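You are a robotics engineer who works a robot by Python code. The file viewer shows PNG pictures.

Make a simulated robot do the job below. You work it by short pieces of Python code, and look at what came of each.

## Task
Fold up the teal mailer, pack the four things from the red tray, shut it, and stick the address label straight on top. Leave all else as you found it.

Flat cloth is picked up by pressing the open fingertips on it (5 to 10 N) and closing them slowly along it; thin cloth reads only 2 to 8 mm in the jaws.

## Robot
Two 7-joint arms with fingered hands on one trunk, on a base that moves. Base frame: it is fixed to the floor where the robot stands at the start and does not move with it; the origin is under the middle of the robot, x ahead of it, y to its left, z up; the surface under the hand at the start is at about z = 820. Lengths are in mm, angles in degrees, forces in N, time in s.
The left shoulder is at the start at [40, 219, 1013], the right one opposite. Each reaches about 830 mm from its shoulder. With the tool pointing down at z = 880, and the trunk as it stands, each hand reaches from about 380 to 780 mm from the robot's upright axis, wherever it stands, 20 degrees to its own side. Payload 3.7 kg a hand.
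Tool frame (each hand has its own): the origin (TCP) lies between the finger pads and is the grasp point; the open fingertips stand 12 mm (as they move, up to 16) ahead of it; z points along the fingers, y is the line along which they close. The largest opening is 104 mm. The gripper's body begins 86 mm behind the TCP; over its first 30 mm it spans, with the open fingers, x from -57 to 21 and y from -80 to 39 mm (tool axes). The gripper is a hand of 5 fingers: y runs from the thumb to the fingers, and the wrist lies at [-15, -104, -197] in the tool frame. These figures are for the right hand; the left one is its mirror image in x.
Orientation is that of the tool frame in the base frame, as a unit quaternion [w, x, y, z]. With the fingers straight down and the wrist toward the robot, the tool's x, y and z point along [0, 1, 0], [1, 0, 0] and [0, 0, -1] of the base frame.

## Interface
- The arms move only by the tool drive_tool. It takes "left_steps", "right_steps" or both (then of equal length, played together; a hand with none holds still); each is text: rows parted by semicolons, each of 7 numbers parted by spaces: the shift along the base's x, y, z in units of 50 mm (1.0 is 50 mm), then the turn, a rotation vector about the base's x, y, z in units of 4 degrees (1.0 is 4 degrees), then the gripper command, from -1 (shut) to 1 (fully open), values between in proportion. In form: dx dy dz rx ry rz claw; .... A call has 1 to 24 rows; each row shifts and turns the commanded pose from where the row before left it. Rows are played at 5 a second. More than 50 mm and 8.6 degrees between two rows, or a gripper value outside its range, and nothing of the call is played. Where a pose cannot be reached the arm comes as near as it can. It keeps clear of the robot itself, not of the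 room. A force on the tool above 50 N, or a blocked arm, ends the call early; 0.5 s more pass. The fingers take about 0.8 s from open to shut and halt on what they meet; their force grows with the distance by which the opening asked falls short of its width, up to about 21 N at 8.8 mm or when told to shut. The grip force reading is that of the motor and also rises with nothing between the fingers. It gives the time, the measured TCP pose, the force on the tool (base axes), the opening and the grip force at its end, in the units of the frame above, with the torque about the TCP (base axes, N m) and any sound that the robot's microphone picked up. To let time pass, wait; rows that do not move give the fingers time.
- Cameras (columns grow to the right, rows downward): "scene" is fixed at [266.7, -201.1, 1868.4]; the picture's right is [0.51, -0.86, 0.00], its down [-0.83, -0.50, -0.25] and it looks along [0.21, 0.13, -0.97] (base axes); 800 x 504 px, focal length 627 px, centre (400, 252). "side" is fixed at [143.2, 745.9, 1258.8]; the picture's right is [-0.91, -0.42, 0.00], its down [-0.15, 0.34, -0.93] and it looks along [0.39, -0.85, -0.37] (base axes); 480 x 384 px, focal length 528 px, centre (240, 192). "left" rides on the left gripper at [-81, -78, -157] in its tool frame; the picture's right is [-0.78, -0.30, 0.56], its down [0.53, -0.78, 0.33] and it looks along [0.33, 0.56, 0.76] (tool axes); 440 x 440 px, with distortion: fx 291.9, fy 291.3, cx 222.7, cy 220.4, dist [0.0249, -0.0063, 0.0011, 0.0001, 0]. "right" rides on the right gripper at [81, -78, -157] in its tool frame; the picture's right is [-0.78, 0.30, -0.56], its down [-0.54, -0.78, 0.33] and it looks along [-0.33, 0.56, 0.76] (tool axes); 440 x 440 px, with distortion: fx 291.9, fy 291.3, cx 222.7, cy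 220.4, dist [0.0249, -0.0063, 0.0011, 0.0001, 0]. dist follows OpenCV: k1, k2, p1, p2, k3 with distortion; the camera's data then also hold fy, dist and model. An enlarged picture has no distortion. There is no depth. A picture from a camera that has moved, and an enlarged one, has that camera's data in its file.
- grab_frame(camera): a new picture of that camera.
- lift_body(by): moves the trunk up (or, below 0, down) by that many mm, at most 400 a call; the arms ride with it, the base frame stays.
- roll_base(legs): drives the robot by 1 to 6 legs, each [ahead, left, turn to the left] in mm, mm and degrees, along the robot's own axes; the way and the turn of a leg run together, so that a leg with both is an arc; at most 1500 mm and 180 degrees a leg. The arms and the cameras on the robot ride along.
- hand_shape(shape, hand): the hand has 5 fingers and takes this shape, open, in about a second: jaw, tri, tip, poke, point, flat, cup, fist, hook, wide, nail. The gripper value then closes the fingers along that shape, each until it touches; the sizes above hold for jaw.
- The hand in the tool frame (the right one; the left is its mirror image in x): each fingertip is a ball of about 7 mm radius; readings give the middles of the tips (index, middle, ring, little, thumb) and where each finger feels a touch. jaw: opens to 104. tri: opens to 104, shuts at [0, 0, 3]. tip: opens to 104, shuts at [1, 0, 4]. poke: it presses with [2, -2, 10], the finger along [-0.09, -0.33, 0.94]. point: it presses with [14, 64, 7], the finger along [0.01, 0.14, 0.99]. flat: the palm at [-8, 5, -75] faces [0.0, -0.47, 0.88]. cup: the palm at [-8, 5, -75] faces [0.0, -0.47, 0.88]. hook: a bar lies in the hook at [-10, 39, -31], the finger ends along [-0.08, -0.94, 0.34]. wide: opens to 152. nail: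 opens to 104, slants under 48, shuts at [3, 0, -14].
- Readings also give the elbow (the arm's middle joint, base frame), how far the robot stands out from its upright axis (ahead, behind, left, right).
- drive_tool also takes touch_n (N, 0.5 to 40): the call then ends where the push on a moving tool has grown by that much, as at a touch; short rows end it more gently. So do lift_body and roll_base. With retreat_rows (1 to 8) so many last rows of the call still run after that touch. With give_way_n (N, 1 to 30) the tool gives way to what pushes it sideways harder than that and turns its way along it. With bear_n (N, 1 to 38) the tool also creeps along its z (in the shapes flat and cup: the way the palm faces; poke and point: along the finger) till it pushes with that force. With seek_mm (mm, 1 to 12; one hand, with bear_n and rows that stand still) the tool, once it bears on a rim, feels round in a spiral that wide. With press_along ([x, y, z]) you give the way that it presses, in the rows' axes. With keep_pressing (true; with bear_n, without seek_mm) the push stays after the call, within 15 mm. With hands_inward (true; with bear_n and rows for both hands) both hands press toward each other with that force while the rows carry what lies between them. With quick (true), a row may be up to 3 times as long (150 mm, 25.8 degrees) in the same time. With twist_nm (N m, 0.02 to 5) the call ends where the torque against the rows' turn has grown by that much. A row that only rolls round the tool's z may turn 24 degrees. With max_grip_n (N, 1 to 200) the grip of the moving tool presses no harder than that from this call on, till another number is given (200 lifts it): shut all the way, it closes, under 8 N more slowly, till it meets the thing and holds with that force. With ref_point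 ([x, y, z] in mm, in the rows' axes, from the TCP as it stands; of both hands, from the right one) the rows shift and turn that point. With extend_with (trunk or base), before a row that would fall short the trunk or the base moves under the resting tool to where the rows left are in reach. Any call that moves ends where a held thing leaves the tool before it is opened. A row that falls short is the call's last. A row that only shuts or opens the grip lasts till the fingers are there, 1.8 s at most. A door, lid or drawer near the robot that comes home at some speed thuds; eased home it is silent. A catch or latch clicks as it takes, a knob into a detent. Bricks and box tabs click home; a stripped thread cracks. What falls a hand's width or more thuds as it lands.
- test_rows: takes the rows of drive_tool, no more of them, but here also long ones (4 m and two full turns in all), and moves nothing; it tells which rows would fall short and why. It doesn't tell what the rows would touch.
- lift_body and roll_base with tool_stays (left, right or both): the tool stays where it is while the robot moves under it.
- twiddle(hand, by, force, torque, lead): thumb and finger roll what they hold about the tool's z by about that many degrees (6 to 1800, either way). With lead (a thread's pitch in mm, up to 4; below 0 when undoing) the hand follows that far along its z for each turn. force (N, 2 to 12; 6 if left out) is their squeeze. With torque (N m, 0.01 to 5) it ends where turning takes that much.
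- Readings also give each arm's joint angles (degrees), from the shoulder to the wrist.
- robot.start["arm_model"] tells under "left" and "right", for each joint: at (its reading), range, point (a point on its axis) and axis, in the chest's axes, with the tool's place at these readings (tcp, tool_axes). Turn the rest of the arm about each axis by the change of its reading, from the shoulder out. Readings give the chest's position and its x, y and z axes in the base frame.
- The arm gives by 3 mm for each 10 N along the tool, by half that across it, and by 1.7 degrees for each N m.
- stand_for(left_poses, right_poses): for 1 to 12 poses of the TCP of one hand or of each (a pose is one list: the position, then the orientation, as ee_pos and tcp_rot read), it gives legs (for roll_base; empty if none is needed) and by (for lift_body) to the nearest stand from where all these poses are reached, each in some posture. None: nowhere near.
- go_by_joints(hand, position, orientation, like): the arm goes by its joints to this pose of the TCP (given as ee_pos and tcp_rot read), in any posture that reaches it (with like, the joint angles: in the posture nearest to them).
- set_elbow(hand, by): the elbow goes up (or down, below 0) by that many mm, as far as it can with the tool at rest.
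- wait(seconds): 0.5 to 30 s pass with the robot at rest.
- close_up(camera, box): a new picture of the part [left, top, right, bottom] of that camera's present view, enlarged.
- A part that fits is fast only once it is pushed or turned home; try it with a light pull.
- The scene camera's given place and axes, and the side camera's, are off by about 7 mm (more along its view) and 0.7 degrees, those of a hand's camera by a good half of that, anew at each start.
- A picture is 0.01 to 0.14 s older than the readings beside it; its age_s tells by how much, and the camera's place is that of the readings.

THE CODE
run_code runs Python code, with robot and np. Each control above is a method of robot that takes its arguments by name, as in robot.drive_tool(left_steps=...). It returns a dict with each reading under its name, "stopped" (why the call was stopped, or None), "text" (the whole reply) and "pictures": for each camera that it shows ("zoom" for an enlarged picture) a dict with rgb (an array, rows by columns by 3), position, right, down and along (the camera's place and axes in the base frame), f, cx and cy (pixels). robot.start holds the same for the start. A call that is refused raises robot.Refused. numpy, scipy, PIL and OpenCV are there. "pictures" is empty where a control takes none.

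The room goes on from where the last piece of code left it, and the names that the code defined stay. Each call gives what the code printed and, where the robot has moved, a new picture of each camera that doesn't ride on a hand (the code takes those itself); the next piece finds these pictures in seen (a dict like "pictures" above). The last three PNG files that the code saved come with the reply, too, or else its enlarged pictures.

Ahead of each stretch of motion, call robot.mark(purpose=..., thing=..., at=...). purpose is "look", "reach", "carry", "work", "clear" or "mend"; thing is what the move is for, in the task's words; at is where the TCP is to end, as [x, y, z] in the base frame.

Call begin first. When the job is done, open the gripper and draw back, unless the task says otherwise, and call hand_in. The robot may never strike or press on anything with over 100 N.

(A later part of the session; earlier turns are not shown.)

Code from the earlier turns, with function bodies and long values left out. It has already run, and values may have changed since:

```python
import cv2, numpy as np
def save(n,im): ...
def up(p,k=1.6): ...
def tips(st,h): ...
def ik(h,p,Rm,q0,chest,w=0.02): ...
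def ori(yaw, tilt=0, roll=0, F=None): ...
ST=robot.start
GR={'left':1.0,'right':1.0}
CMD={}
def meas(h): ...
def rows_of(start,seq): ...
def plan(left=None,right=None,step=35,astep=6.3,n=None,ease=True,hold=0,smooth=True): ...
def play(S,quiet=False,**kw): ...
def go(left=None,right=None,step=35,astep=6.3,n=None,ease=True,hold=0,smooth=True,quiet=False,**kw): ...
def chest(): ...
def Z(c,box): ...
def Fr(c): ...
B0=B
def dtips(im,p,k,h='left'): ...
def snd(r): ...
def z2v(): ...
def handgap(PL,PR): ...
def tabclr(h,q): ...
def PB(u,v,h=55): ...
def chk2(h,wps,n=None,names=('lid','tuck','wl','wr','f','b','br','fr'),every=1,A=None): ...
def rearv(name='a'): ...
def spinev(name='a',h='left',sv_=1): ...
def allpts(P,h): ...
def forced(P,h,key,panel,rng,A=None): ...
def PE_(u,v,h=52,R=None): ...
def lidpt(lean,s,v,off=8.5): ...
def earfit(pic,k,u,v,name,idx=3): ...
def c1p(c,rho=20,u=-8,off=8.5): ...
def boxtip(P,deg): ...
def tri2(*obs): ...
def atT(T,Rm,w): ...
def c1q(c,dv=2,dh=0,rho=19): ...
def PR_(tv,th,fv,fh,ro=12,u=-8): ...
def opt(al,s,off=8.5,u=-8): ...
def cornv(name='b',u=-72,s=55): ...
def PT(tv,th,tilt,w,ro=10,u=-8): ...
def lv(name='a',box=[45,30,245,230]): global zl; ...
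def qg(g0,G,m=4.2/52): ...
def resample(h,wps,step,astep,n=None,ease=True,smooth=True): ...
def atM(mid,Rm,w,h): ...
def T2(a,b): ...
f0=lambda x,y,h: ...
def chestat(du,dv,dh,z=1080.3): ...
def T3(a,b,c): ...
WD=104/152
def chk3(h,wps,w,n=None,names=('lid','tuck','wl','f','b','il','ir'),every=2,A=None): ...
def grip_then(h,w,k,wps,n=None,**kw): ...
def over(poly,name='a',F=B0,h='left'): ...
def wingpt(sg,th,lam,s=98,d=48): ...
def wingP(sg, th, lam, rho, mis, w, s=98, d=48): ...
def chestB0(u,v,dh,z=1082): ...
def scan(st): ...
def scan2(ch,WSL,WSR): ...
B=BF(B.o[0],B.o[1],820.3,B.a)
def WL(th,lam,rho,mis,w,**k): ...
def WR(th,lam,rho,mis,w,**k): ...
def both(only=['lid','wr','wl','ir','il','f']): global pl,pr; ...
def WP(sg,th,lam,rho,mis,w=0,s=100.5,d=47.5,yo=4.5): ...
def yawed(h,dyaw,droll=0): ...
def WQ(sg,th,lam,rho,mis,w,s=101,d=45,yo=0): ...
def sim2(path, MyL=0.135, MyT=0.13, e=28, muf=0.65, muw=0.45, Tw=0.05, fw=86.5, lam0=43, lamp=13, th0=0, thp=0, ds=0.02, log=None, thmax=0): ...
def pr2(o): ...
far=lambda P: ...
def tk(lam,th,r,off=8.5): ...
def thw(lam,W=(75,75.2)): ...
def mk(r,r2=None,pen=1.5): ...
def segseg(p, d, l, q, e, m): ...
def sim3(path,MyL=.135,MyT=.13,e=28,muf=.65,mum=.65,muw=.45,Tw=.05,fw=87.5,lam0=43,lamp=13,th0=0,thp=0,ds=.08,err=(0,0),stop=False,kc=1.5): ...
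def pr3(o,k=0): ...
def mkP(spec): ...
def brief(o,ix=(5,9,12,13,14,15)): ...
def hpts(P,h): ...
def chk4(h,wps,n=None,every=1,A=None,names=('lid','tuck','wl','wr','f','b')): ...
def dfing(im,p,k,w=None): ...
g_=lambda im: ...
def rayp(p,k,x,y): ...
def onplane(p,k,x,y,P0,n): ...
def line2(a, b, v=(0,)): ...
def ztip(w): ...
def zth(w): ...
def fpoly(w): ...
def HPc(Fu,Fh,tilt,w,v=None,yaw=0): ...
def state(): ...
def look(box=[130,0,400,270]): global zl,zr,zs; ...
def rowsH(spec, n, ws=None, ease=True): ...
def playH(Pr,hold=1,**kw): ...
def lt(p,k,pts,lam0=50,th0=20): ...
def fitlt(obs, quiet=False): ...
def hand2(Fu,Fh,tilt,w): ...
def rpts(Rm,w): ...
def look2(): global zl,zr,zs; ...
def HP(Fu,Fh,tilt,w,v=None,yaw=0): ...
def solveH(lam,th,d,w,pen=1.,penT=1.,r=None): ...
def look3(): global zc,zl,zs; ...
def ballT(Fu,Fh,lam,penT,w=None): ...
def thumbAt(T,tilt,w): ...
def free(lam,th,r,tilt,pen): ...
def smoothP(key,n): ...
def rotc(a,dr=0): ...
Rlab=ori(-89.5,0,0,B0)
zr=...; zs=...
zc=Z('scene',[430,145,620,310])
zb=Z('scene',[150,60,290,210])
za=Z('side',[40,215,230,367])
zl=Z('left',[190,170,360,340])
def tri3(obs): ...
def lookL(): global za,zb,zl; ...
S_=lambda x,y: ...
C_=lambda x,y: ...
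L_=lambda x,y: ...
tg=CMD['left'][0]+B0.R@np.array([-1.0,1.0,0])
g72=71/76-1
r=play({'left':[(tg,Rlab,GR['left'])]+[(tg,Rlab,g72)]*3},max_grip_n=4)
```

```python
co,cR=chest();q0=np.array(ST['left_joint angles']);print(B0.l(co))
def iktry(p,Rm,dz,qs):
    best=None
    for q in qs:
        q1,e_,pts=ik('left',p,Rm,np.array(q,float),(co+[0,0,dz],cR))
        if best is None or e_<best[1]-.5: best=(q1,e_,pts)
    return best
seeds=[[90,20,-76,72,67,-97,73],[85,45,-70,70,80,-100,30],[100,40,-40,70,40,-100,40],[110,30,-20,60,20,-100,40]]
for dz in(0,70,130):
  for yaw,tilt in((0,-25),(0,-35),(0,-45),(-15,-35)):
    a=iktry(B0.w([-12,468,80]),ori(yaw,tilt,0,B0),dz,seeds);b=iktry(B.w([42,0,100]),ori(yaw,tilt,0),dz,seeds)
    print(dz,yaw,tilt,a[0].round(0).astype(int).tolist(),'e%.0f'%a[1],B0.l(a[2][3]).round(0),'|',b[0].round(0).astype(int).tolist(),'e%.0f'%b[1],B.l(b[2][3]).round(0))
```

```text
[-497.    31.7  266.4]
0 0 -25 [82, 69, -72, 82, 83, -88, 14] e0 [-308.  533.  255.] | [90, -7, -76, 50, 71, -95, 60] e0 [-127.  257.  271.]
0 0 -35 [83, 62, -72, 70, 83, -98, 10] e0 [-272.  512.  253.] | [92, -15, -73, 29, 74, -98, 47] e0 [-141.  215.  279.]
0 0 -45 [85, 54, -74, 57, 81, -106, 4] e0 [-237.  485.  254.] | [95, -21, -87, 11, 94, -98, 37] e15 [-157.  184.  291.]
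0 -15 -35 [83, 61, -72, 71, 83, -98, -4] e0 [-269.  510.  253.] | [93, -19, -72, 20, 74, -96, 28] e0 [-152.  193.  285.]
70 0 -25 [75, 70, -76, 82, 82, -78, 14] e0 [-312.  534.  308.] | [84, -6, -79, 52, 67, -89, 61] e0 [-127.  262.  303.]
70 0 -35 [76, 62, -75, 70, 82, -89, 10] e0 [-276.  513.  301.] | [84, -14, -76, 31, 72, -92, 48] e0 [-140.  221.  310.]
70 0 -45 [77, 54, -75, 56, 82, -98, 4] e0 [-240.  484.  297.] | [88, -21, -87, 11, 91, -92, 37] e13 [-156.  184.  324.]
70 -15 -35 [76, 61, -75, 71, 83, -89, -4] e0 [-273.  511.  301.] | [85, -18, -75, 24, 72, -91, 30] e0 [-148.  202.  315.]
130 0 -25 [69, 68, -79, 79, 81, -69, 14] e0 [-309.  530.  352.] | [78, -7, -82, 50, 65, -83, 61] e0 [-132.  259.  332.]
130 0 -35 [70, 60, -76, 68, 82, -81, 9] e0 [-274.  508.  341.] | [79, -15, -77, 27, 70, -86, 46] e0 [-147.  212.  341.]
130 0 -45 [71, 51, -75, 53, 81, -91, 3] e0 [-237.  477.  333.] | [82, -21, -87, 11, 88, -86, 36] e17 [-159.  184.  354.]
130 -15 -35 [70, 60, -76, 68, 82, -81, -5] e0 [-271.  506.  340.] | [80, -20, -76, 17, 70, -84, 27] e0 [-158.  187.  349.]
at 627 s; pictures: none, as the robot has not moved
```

```python
p0=B0.l(CMD['left'][0]);print(p0)
Rp=ori(0.5,-35,0,B0)
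wL=[(B0.w(p0+[3,0,22]),ori(-86,-1,0,B0),90*WD),(B0.w([2,468,122]),ori(-55,-12,0,B0),62*WD),(B0.w([8,467,116]),ori(-18,-28,0,B0),36*WD),(B0.w([5,467,97]),Rp,28*WD),(B0.w([0,467,82]),Rp,28*WD)]
g_0=GR['left'];GR['left']=90/76-1;S=plan(left=wL,n=19)['left'];GR['left']=g_0
S=[(CMD['left'][0],CMD['left'][1],90/76-1)]*2+S+[S[-1]]
for p,Rm,g in S[::2]:
    w_=(g+1)*76;T_=B0.l(p+np.array([[-6,w_/2+7,4],[11,w_/2+7,4],[28,w_/2+7,0],[0,-w_/2-7,3]])@Rm.T);print(B0.l(p).round(0),round(w_),T_.round(0).tolist())
t_=robot.test_rows(left_steps=';'.join(rows_of(CMD['left'],S)))['text'];print(t_[:200])
if t_.startswith('every row'):
    robot.mark(purpose='mend',thing="the address label: grip it anew by its free end",at=S[-1][0].tolist())
    r=play({'left':S},max_grip_n=200);print(B0.l(tips(ST,'left')).round(1).tolist(),B0.l(meas('left')[0]));lookL()
```

```text
[-12.1 468.5  79.1]
[-12. 468.  79.] 90 [[-18.0, 416.0, 75.0], [-1.0, 417.0, 75.0], [16.0, 417.0, 79.0], [-13.0, 520.0, 76.0]]
[ -9. 468. 101.] 90 [[-11.0, 416.0, 96.0], [6.0, 417.0, 96.0], [23.0, 419.0, 100.0], [-13.0, 520.0, 99.0]]
[ -5. 468. 112.] 82 [[-1.0, 420.0, 104.0], [16.0, 424.0, 104.0], [33.0, 427.0, 108.0], [-15.0, 516.0, 112.0]]
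[ -2. 468. 119.] 74 [[9.0, 426.0, 109.0], [25.0, 432.0, 109.0], [41.0, 438.0, 113.0], [-18.0, 509.0, 121.0]]
[  1. 468. 122.] 64 [[17.0, 433.0, 110.0], [31.0, 442.0, 110.0], [46.0, 451.0, 114.0], [-19.0, 501.0, 126.0]]
[  4. 468. 122.] 56 [[22.0, 440.0, 108.0], [34.0, 452.0, 108.0], [47.0, 463.0, 112.0], [-20.0, 492.0, 128.0]]
[  6. 467. 120.] 47 [[25.0, 447.0, 105.0], [35.0, 461.0, 105.0], [46.0, 474.0, 108.0], [-18.0, 484.0, 128.0]]
[  8. 467. 118.] 40 [[26.0, 453.0, 102.0], [33.0, 468.0, 102.0], [41.0, 483.0, 106.0], [-16.0, 477.0, 126.0]]
[  8. 467. 114.] 40 [[27.0, 456.0, 97.0], [31.0, 473.0, 97.0], [37.0, 489.0, 101.0], [-16.0, 473.0, 125.0]]
[  7. 467. 106.] 28 [[21.0, 460.0, 91.0], [23.0, 477.0, 91.0], [26.0, 493.0, 94.0], [-13.0, 469.0, 115.0]]
[ -0. 467.  82.] 28 [[15.0, 461.0, 67.0], [15.0, 478.0, 67.0], [17.0, 495.0, 70.0], [-19.0, 467.0, 92.0]]
every row is in reach
left fingertips at the last pose, as now bent (base frame): [[576.0, 299.0, 874.0], [576.0, 317.0, 872.0], [573.0, 332.0, 877.0], [579.0, 348.0, 887.0], [509.0, 296.0, 921.0]]
t 632.2 stopped None {}
  left tcp [ 21.9 539.5  79.9] err [-1.6  0.4 -0.1] F [ 0.2  0.4 -0.1] w 27.9 gf 0.2 elbow [-240.  589.  248.] q [  82.   59.  -68.   68.   80. -100.    9.]
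    tips [[36.3, 533.1, 63.7], [36.9, 549.8, 65.1], [40.3, 566.6, 67.3], [50.7, 580.5, 76.7], [1.5, 540.0, 89.3]]
[[13.0, 461.5, 65.7], [13.0, 478.2, 67.1], [15.7, 495.1, 69.3], [25.6, 509.4, 78.7], [-22.0, 467.0, 91.3]] [ -1.6 467.3  81.9]
at 632 s; pictures: scene, side, a.png, c.png, b.png
```

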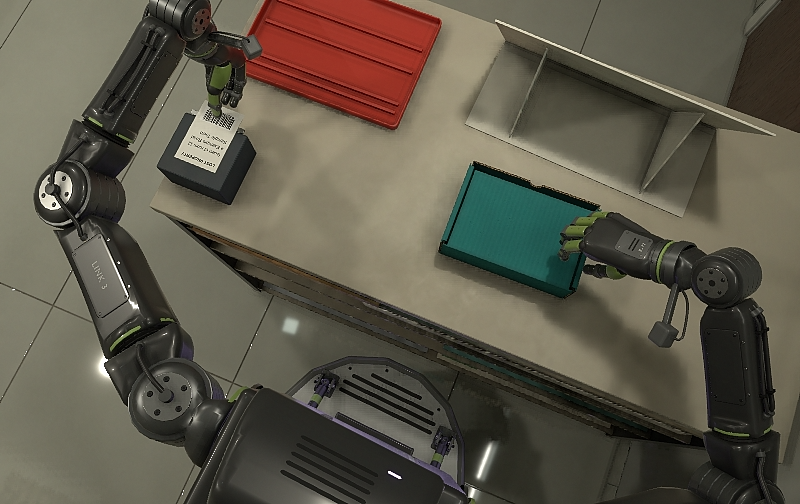

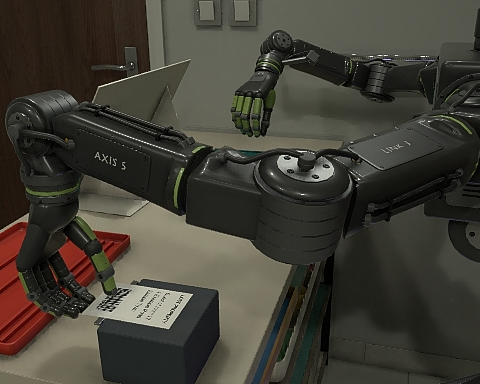

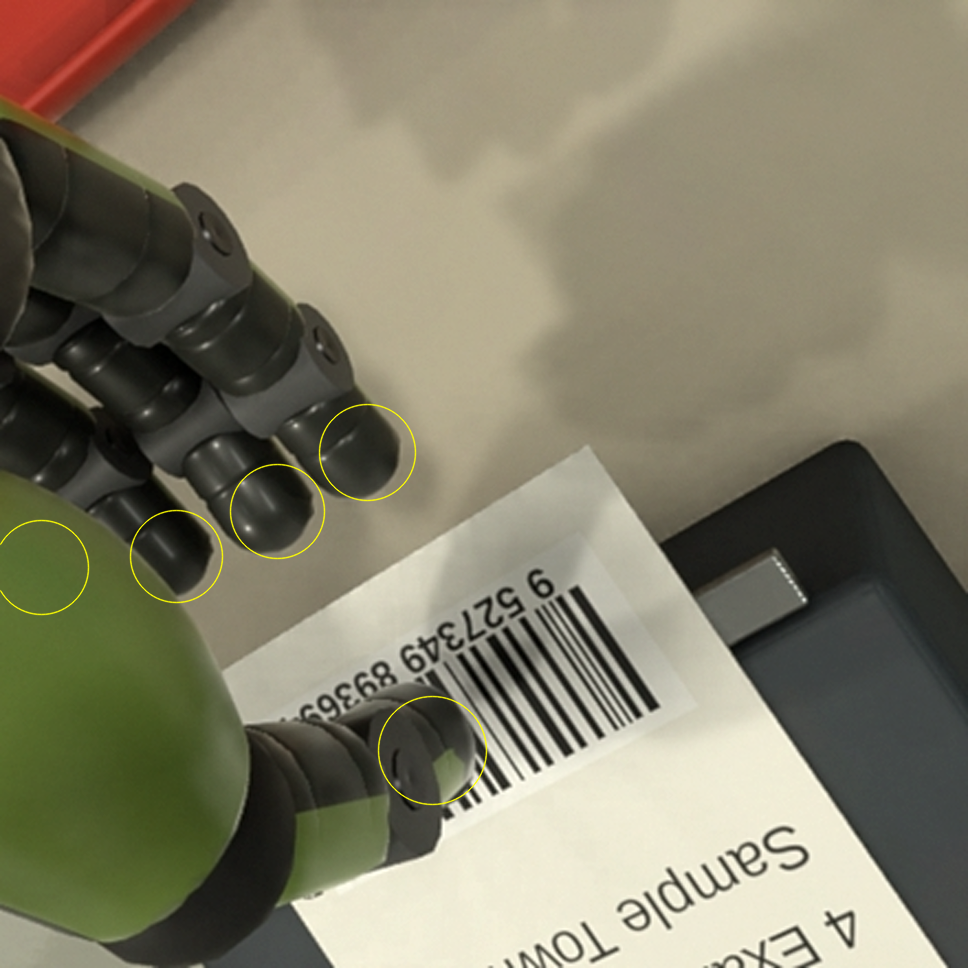

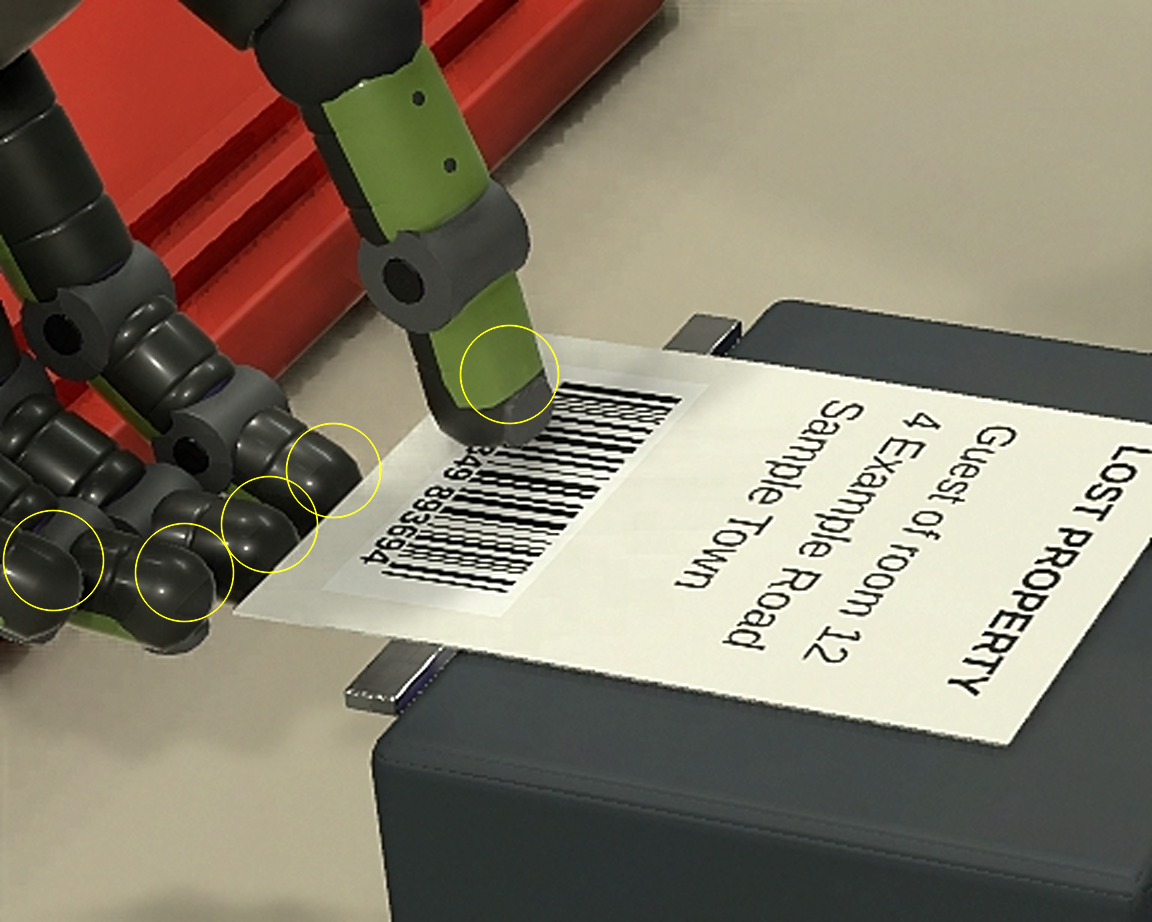

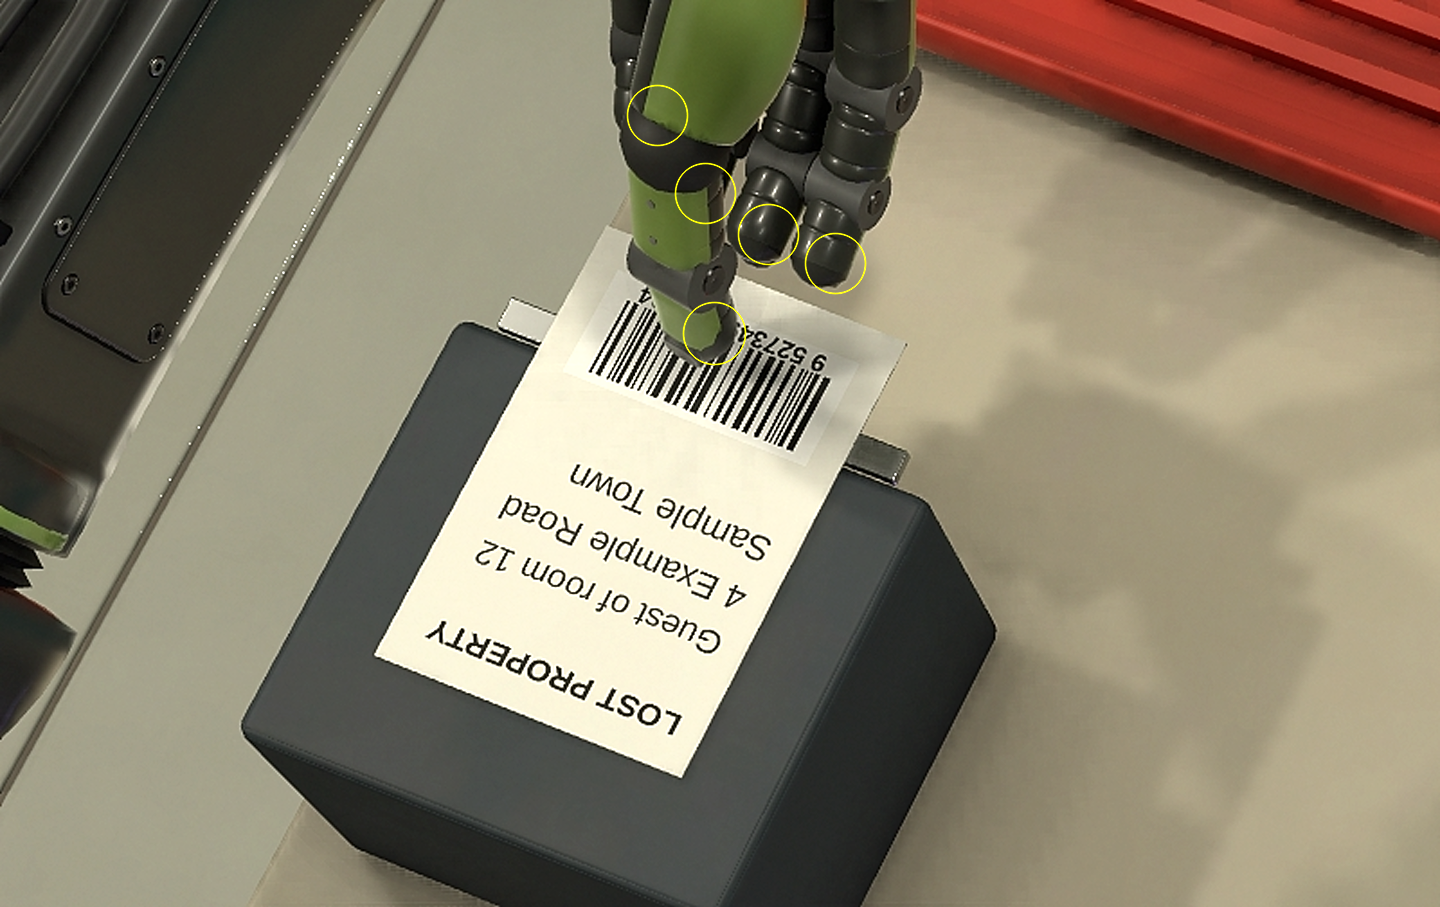

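```python
for nm,o in(('index',[S_(316,475),C_(830,257)]),('middle',[S_(252,535),C_(763,232)]),('thumb',[S_(488,392),C_(706,331)]),('lab FL',[S_(233,612),C_(608,226)]),('4 digit',[S_(375,556),C_(644,295)])): print(nm,tri3(o))
print(B0.l(onplane(*C_(907,346),B0.w([0,0,76]),np.array([0,0,1.]))))
```

```text
index (array([ 14.2, 463.4,  65.7]), [0.4, 0.4])
middle (array([ 13.9, 480.3,  66.2]), [0.6, 0.6])
thumb (array([-21.1, 470.1,  89.8]), [0.8, 0.8])
lab FL (array([ -2.2, 509. ,  75.2]), [0.2, 0.2])
4 digit (array([-14.7, 493.1,  76.3]), [0.2, 0.2])
[ -2.8 432.7  76. ]
at 632 s; pictures: none, as the robot has not moved
```

```python
p0=CMD['left'][0];D=lambda *d:p0+B0.R@np.array(d,float)
g28=GR['left'];g14=14/76-1
S=[(D(-2.5,0,-2),Rp,g28),(D(-8,0,-2.8),Rp,g28),(D(-13.5,0,-2.7),Rp,g28),(D(-16,0,-2),Rp,g28),(D(-16,0,1),Rp,g14),(D(-16,0,3.5),Rp,g14),(D(-16,0,4.5),Rp,-1.),(D(-16,0,4.5),Rp,-1.),(D(-16,0,4.5),Rp,-1.)]
robot.mark(purpose='reach',thing="the address label",at=S[-1][0].tolist())
r=play({'left':S},max_grip_n=12);print(ST['left_fingertips'],B0.l(tips(ST,'left')).round(1).tolist(),B0.l(meas('left')[0]));snd(r);lookL()
```

```text
t 634.5 stopped None {'left_mean force': [0.49, 0.36, 0.69], 'left_touch': [[-6.7, 5.0, -11.7], None, None, None, [0.1, -5.2, 5.8]], 'right_mean force': [-0.14, -0.21, -0.2]}
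  left tcp [  5.2 540.3  85.3] err [-2.3  0.5  0.8] F [1.6 0.6 1.7] w 0.2 gf 11.3 elbow [-250.  597.  245.] q [  81.   62.  -67.   72.   81. -101.   11.]
    tips [[7.1, 533.9, 79.5], [6.9, 550.9, 78.5], [8.3, 566.5, 82.7], [17.6, 583.3, 92.4], [-5.3, 540.6, 89.0]]
[[-6.3, 5.0, 3.5], [10.6, 5.0, 4.8], [26.3, 3.3, 1.0], [43.5, 4.9, -11.9], [0.0, -10.7, 3.0]] [[-16.2, 461.2, 81.5], [-17.0, 478.1, 80.5], [-16.3, 493.7, 84.7], [-7.7, 510.9, 94.4], [-28.8, 467.4, 91.0]] [-18.3 467.4  87.3]
sound: []
at 634 s; pictures: scene, side, a.png, c.png, b.png
```

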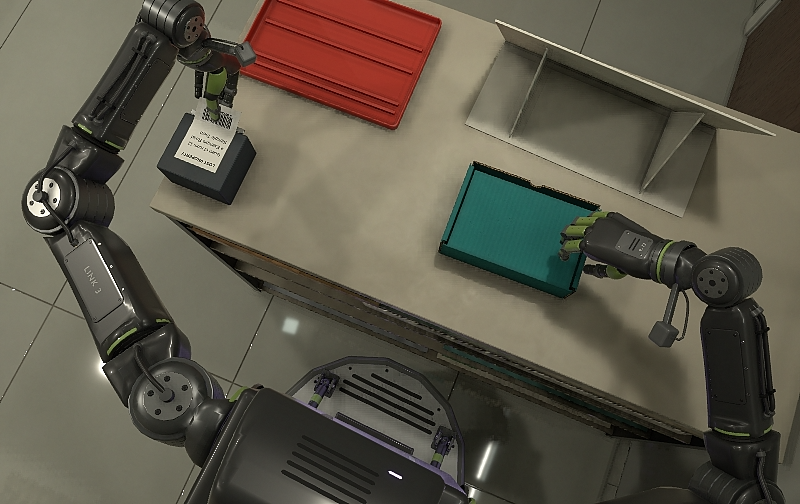

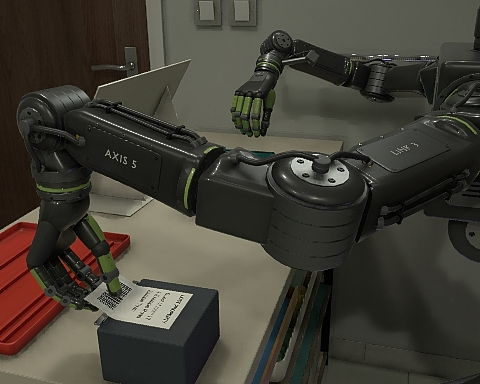

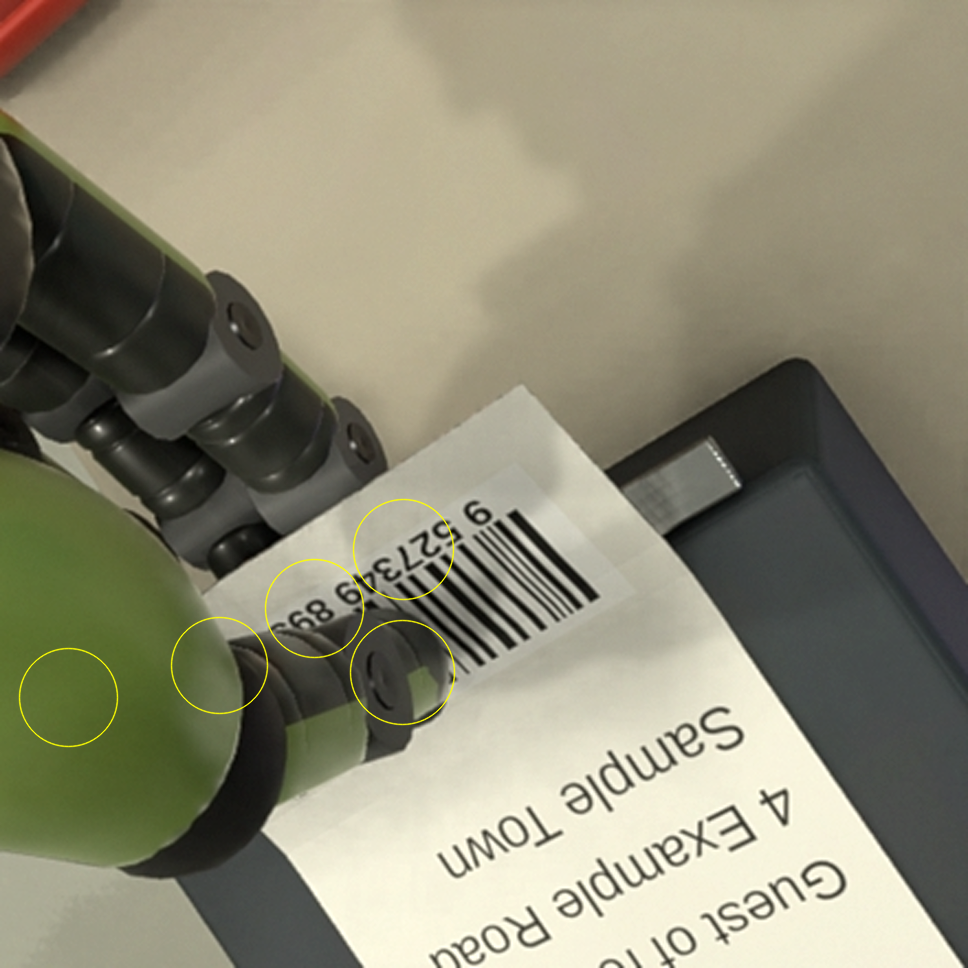

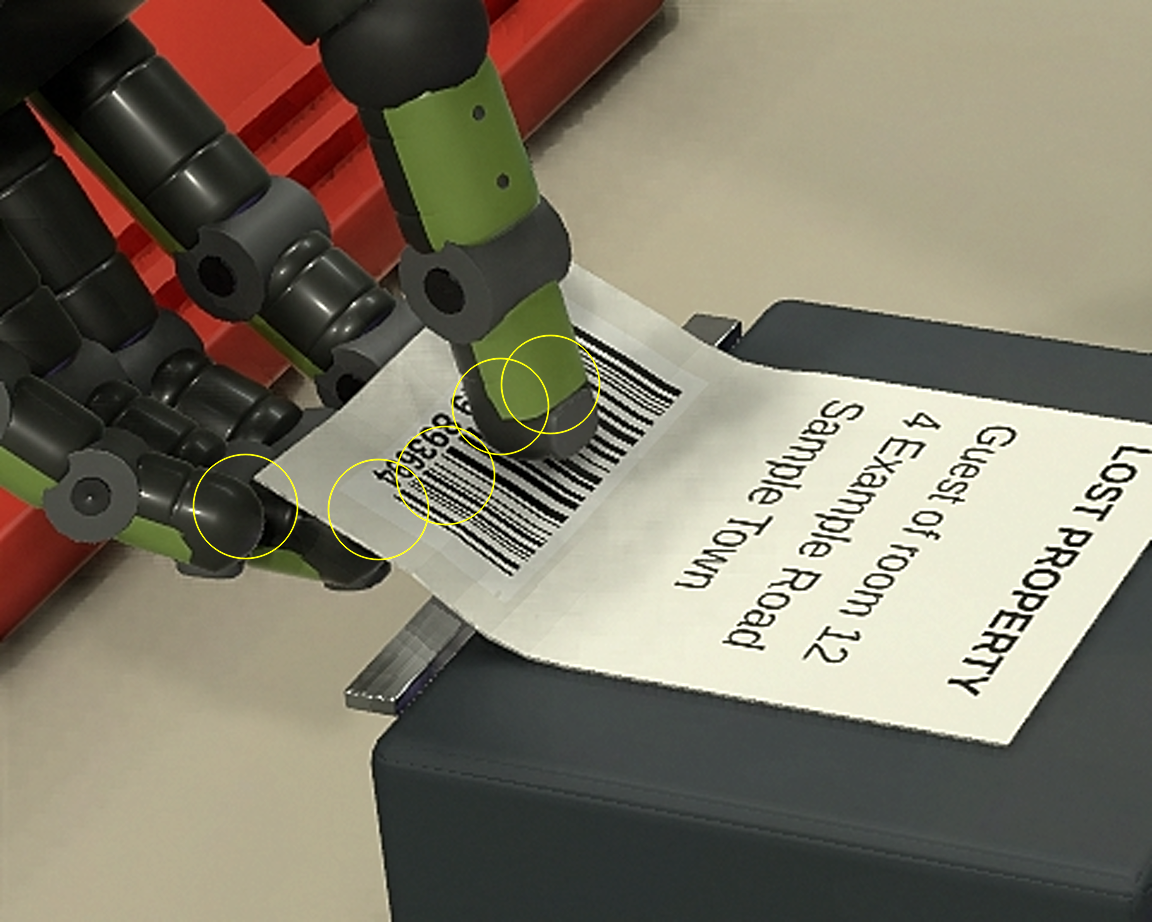

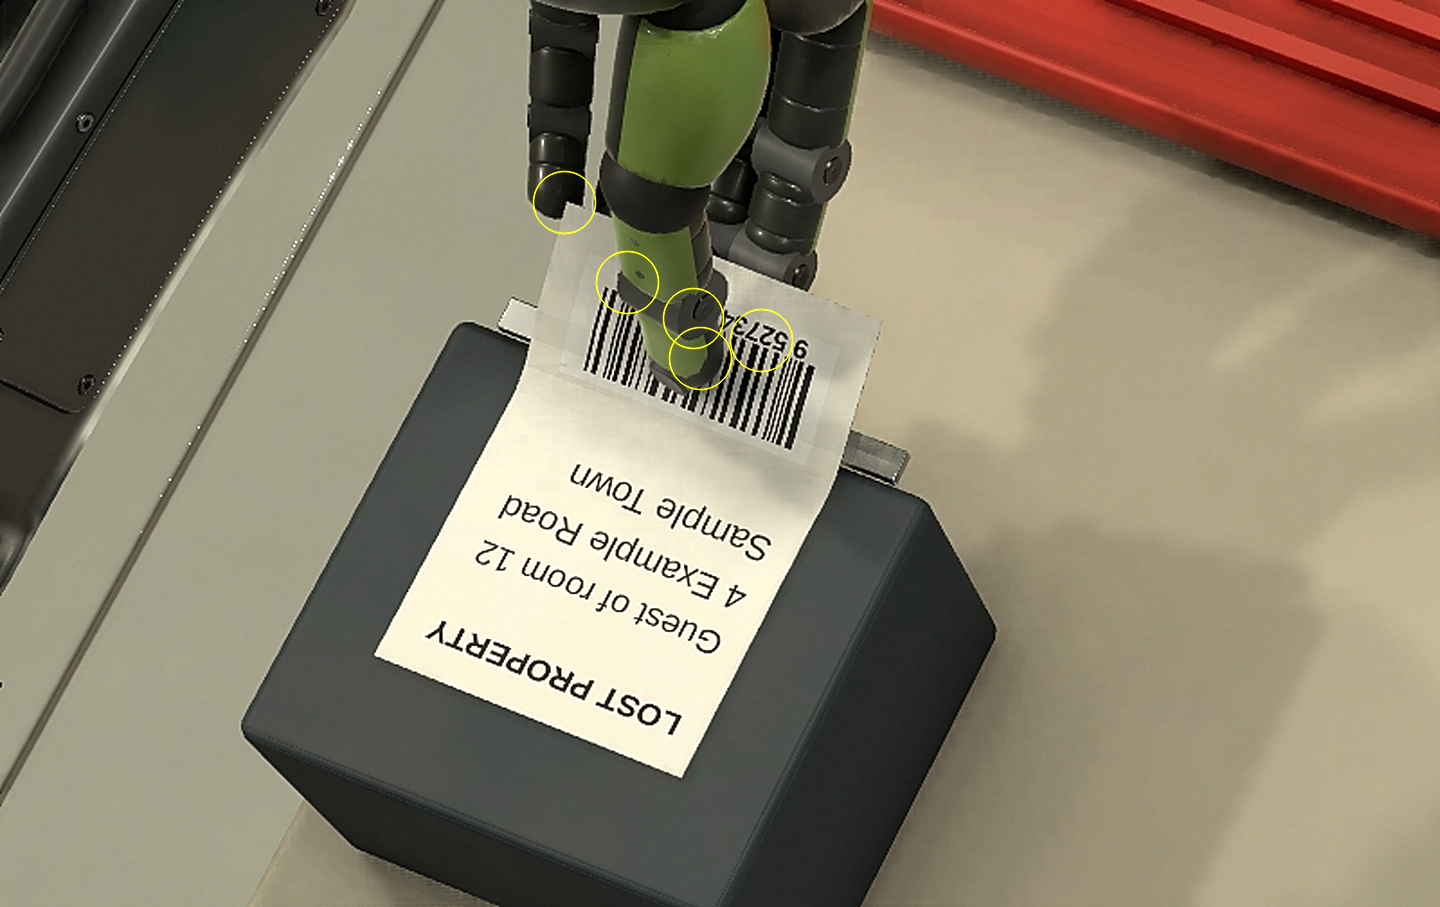

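```python
p0=CMD['left'][0]
wL=[(D(-4,0,8),Rp),(D(-12,0,17),Rp),(D(-33,0,49),Rp)]
robot.mark(purpose='work',thing="peel the address label off the printer",at=wL[-1][0].tolist())
r=go(left=wL,n=9,hold=1);print(ST['left_fingertips'],B0.l(meas('left')[0]),ST['left_contact_force']);snd(r)
def lookL(sb=[55,215,225,351]):
    global zl,za,zb
    zl=Fr('left');save('a',dtips(np.clip(up(zl,2.2)*1.3,0,255).astype(np.uint8),zl,2.2))
    za=Z('side',sb);save('c',np.clip(up(za,2.4)*1.3,0,255))
    zb=Z('scene',[150,70,290,210]);save('b',np.clip(up(zb,1.6)*1.3,0,255))
lookL()
```

```text
t 636.7 stopped None {'left_touch': [[-5.6, -0.4, 3.1], [11.0, -0.2, 3.9], None, None, [-0.1, -1.5, 1.7]]}
  left tcp [-27.3 541.2 134.8] err [-1.8  0.2  1.3] F [0.7 0.7 1.3] w 1.1 gf 11.7 elbow [-270.  611.  262.] q [  84.   67.  -64.   80.   83. -108.   14.]
    tips [[-25.9, 535.6, 130.4], [-24.7, 551.2, 129.2], [-25.7, 568.2, 134.0], [-16.3, 582.9, 143.3], [-33.3, 541.8, 136.6]]
[[-5.6, 3.8, 2.7], [10.0, 5.1, 3.3], [27.0, 1.1, 0.4], [42.1, 3.1, -12.3], [0.4, -6.0, 2.0]] [-50.8 467.1 136.8] [0.6, 0.8, 1.3]
sound: []
at 637 s; pictures: scene, side, a.png, c.png, b.png
```

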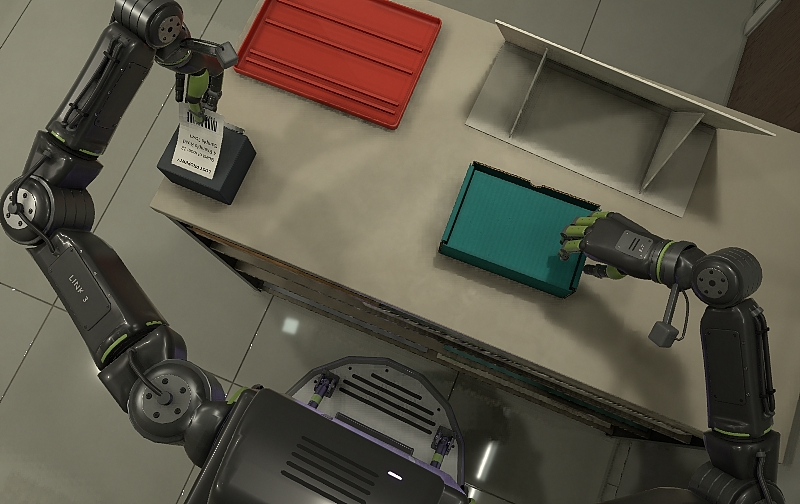

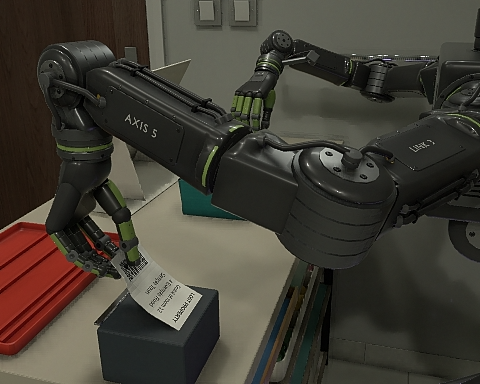

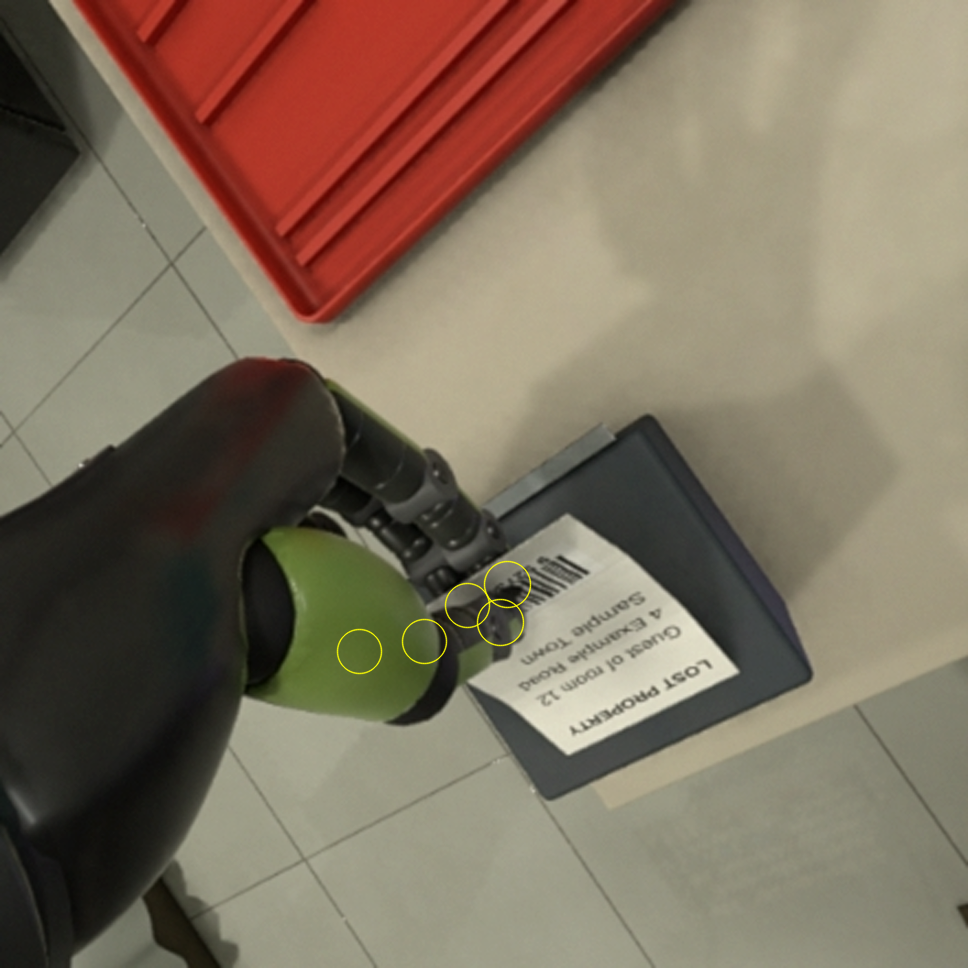

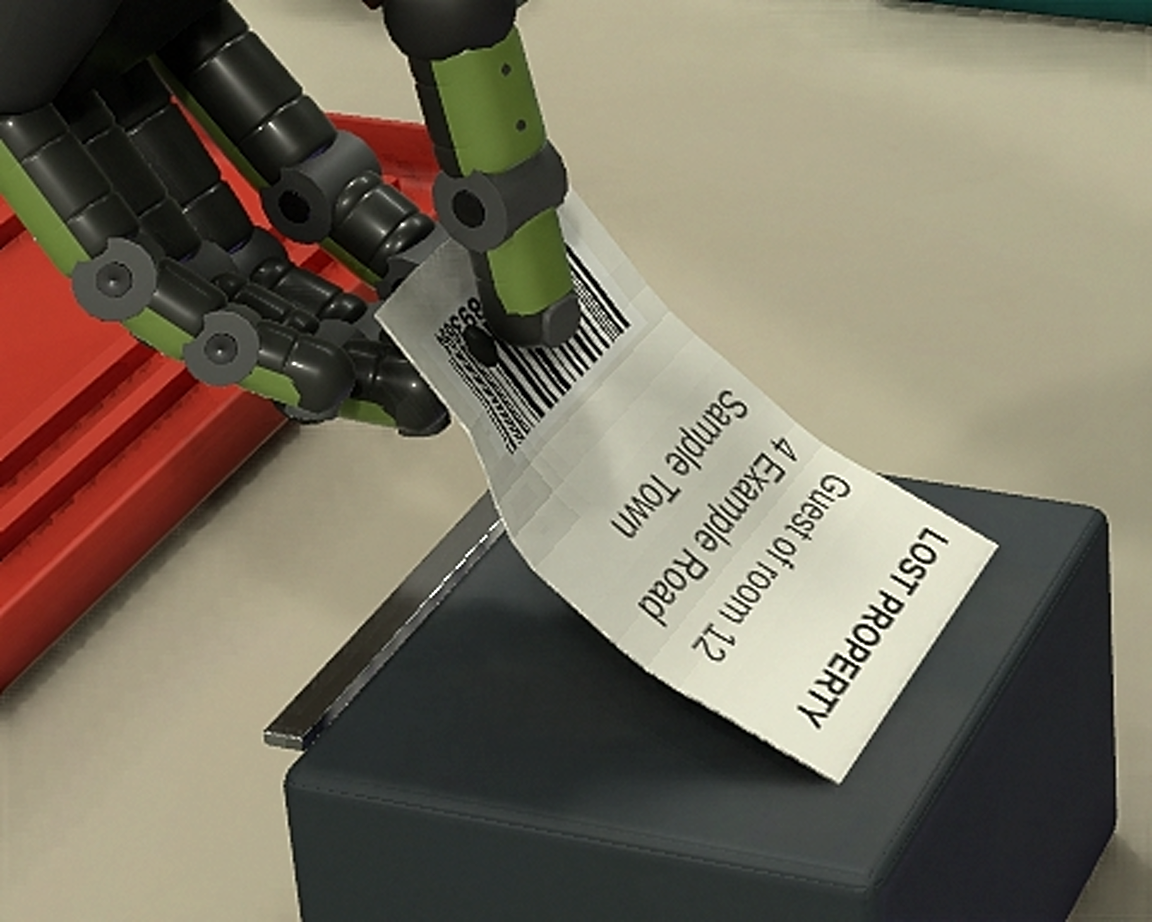

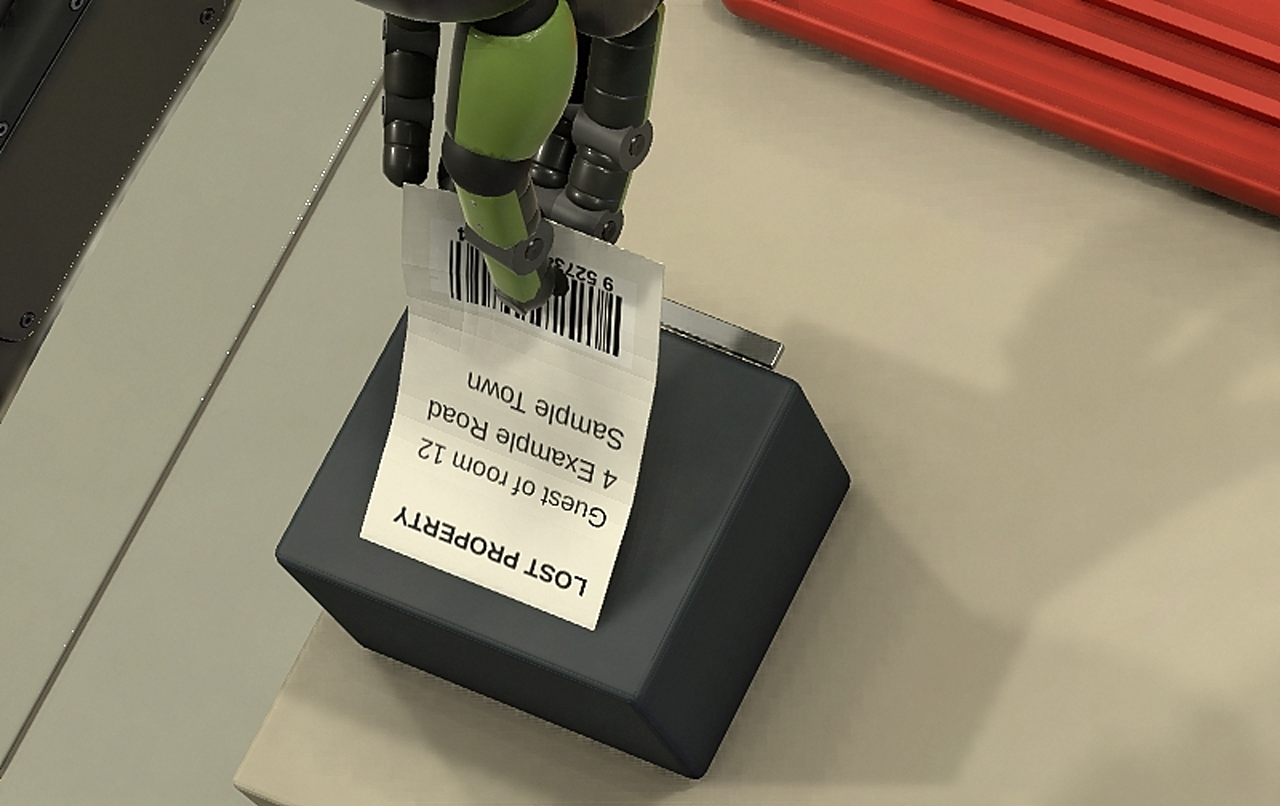

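```python
pB=B.l(CMD['left'][0]);print(pB)
Rq_=ori(0,-33,0)
wL=[(B.w(pB+[0,-6,34]),ori(-2,-34,0)),(B.w([-24,470,192]),ori(-2,-33,0)),(B.w([-18,250,196]),ori(-1,-33,0)),(B.w([-14,-2,190]),Rq_)]
S=plan(left=wL,n=23)['left'];S+=[S[-1]]
q=np.array(ST['left_joint angles'])
for p,Rm,g in S[::3]:
    q,e_,pts=ik('left',p,Rm,q,chest());print(B.l(p).round(0),q.round(0).astype(int).tolist(),'e%.0f'%e_,handgap((p,Rm,0),CMD['right']+(26,)))
t_=robot.test_rows(left_steps=';'.join(rows_of(CMD['left'],S)))['text'];print(t_[:200])
if t_.startswith('every row'):
    robot.mark(purpose='carry',thing="the address label",at=S[-1][0].tolist())
    r=play({'left':S});snd(r)
    def lookB():
        global zl,zr,zs,zc
        zs=Z('side',[165,85,335,221]);save('c',np.clip(255*(up(zs,2.4)/255.)**.8*1.2,0,255))
        zc=Z('scene',[430,140,620,305]);save('b',np.clip(255*(up(zc,1.8)/255.)**.8*1.2,0,255))
        zl=Fr('left');zr=Fr('right');save('a',np.hstack([g_(up(zl,1.8)),g_(up(zr,1.8))]))
    lookB()
```

```text
[-25.5 541.1 133.5]
[-25. 539. 156.] [87, 66, -64, 79, 83, -110, 14] e0 (508, 'cam', 'fing')
[-25. 494. 188.] [93, 63, -66, 83, 86, -113, 22] e0 (477, 'cam', 'fing')
[-23. 419. 194.] [94, 56, -67, 88, 89, -113, 35] e0 (411, 'cam', 'fing')
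[-20. 332. 196.] [95, 46, -68, 90, 90, -113, 47] e0 (337, 'cam', 'fing')
[-18. 240. 196.] [96, 34, -69, 88, 90, -112, 58] e0 (263, 'cam', 'fing')
[-16. 154. 195.] [97, 21, -71, 80, 89, -110, 64] e0 (195, 'fing', 'fing')
[-15.  80. 193.] [98, 8, -73, 70, 87, -108, 66] e0 (122, 'fing', 'fing')
[-14.  18. 191.] [99, -3, -74, 57, 86, -106, 65] e0 (61, 'fing', 'fing')
every row is in reach
left fingertips at the last pose, as now bent (base frame): [[603.0, -244.0, 1005.0], [601.0, -228.0, 1005.0], [596.0, -212.0, 1008.0], [602.0, -195.0, 1018.0], [595.0, -239.0, 1
t 642.7 stopped None {'left_touch': [[-6.4, -0.5, 2.6], [10.7, -1.0, 2.2], None, None, [0.2, -1.4, 1.9]]}
  left tcp [-14.8  -0.6 189.6] err [-0.8  1.4 -0.4] F [0.2 0.2 0. ] w 1.5 gf 11.8 elbow [-139.  269.  352.] q [ 106.   -5.  -85.   53.   97. -100.   64.]
    tips [[-13.1, -6.2, 185.3], [-13.0, 10.1, 184.9], [-13.9, 26.4, 188.7], [-5.3, 41.4, 198.2], [-20.9, -0.2, 191.2]]
sound: []
at 643 s; pictures: scene, side, c.png, b.png, a.png
```

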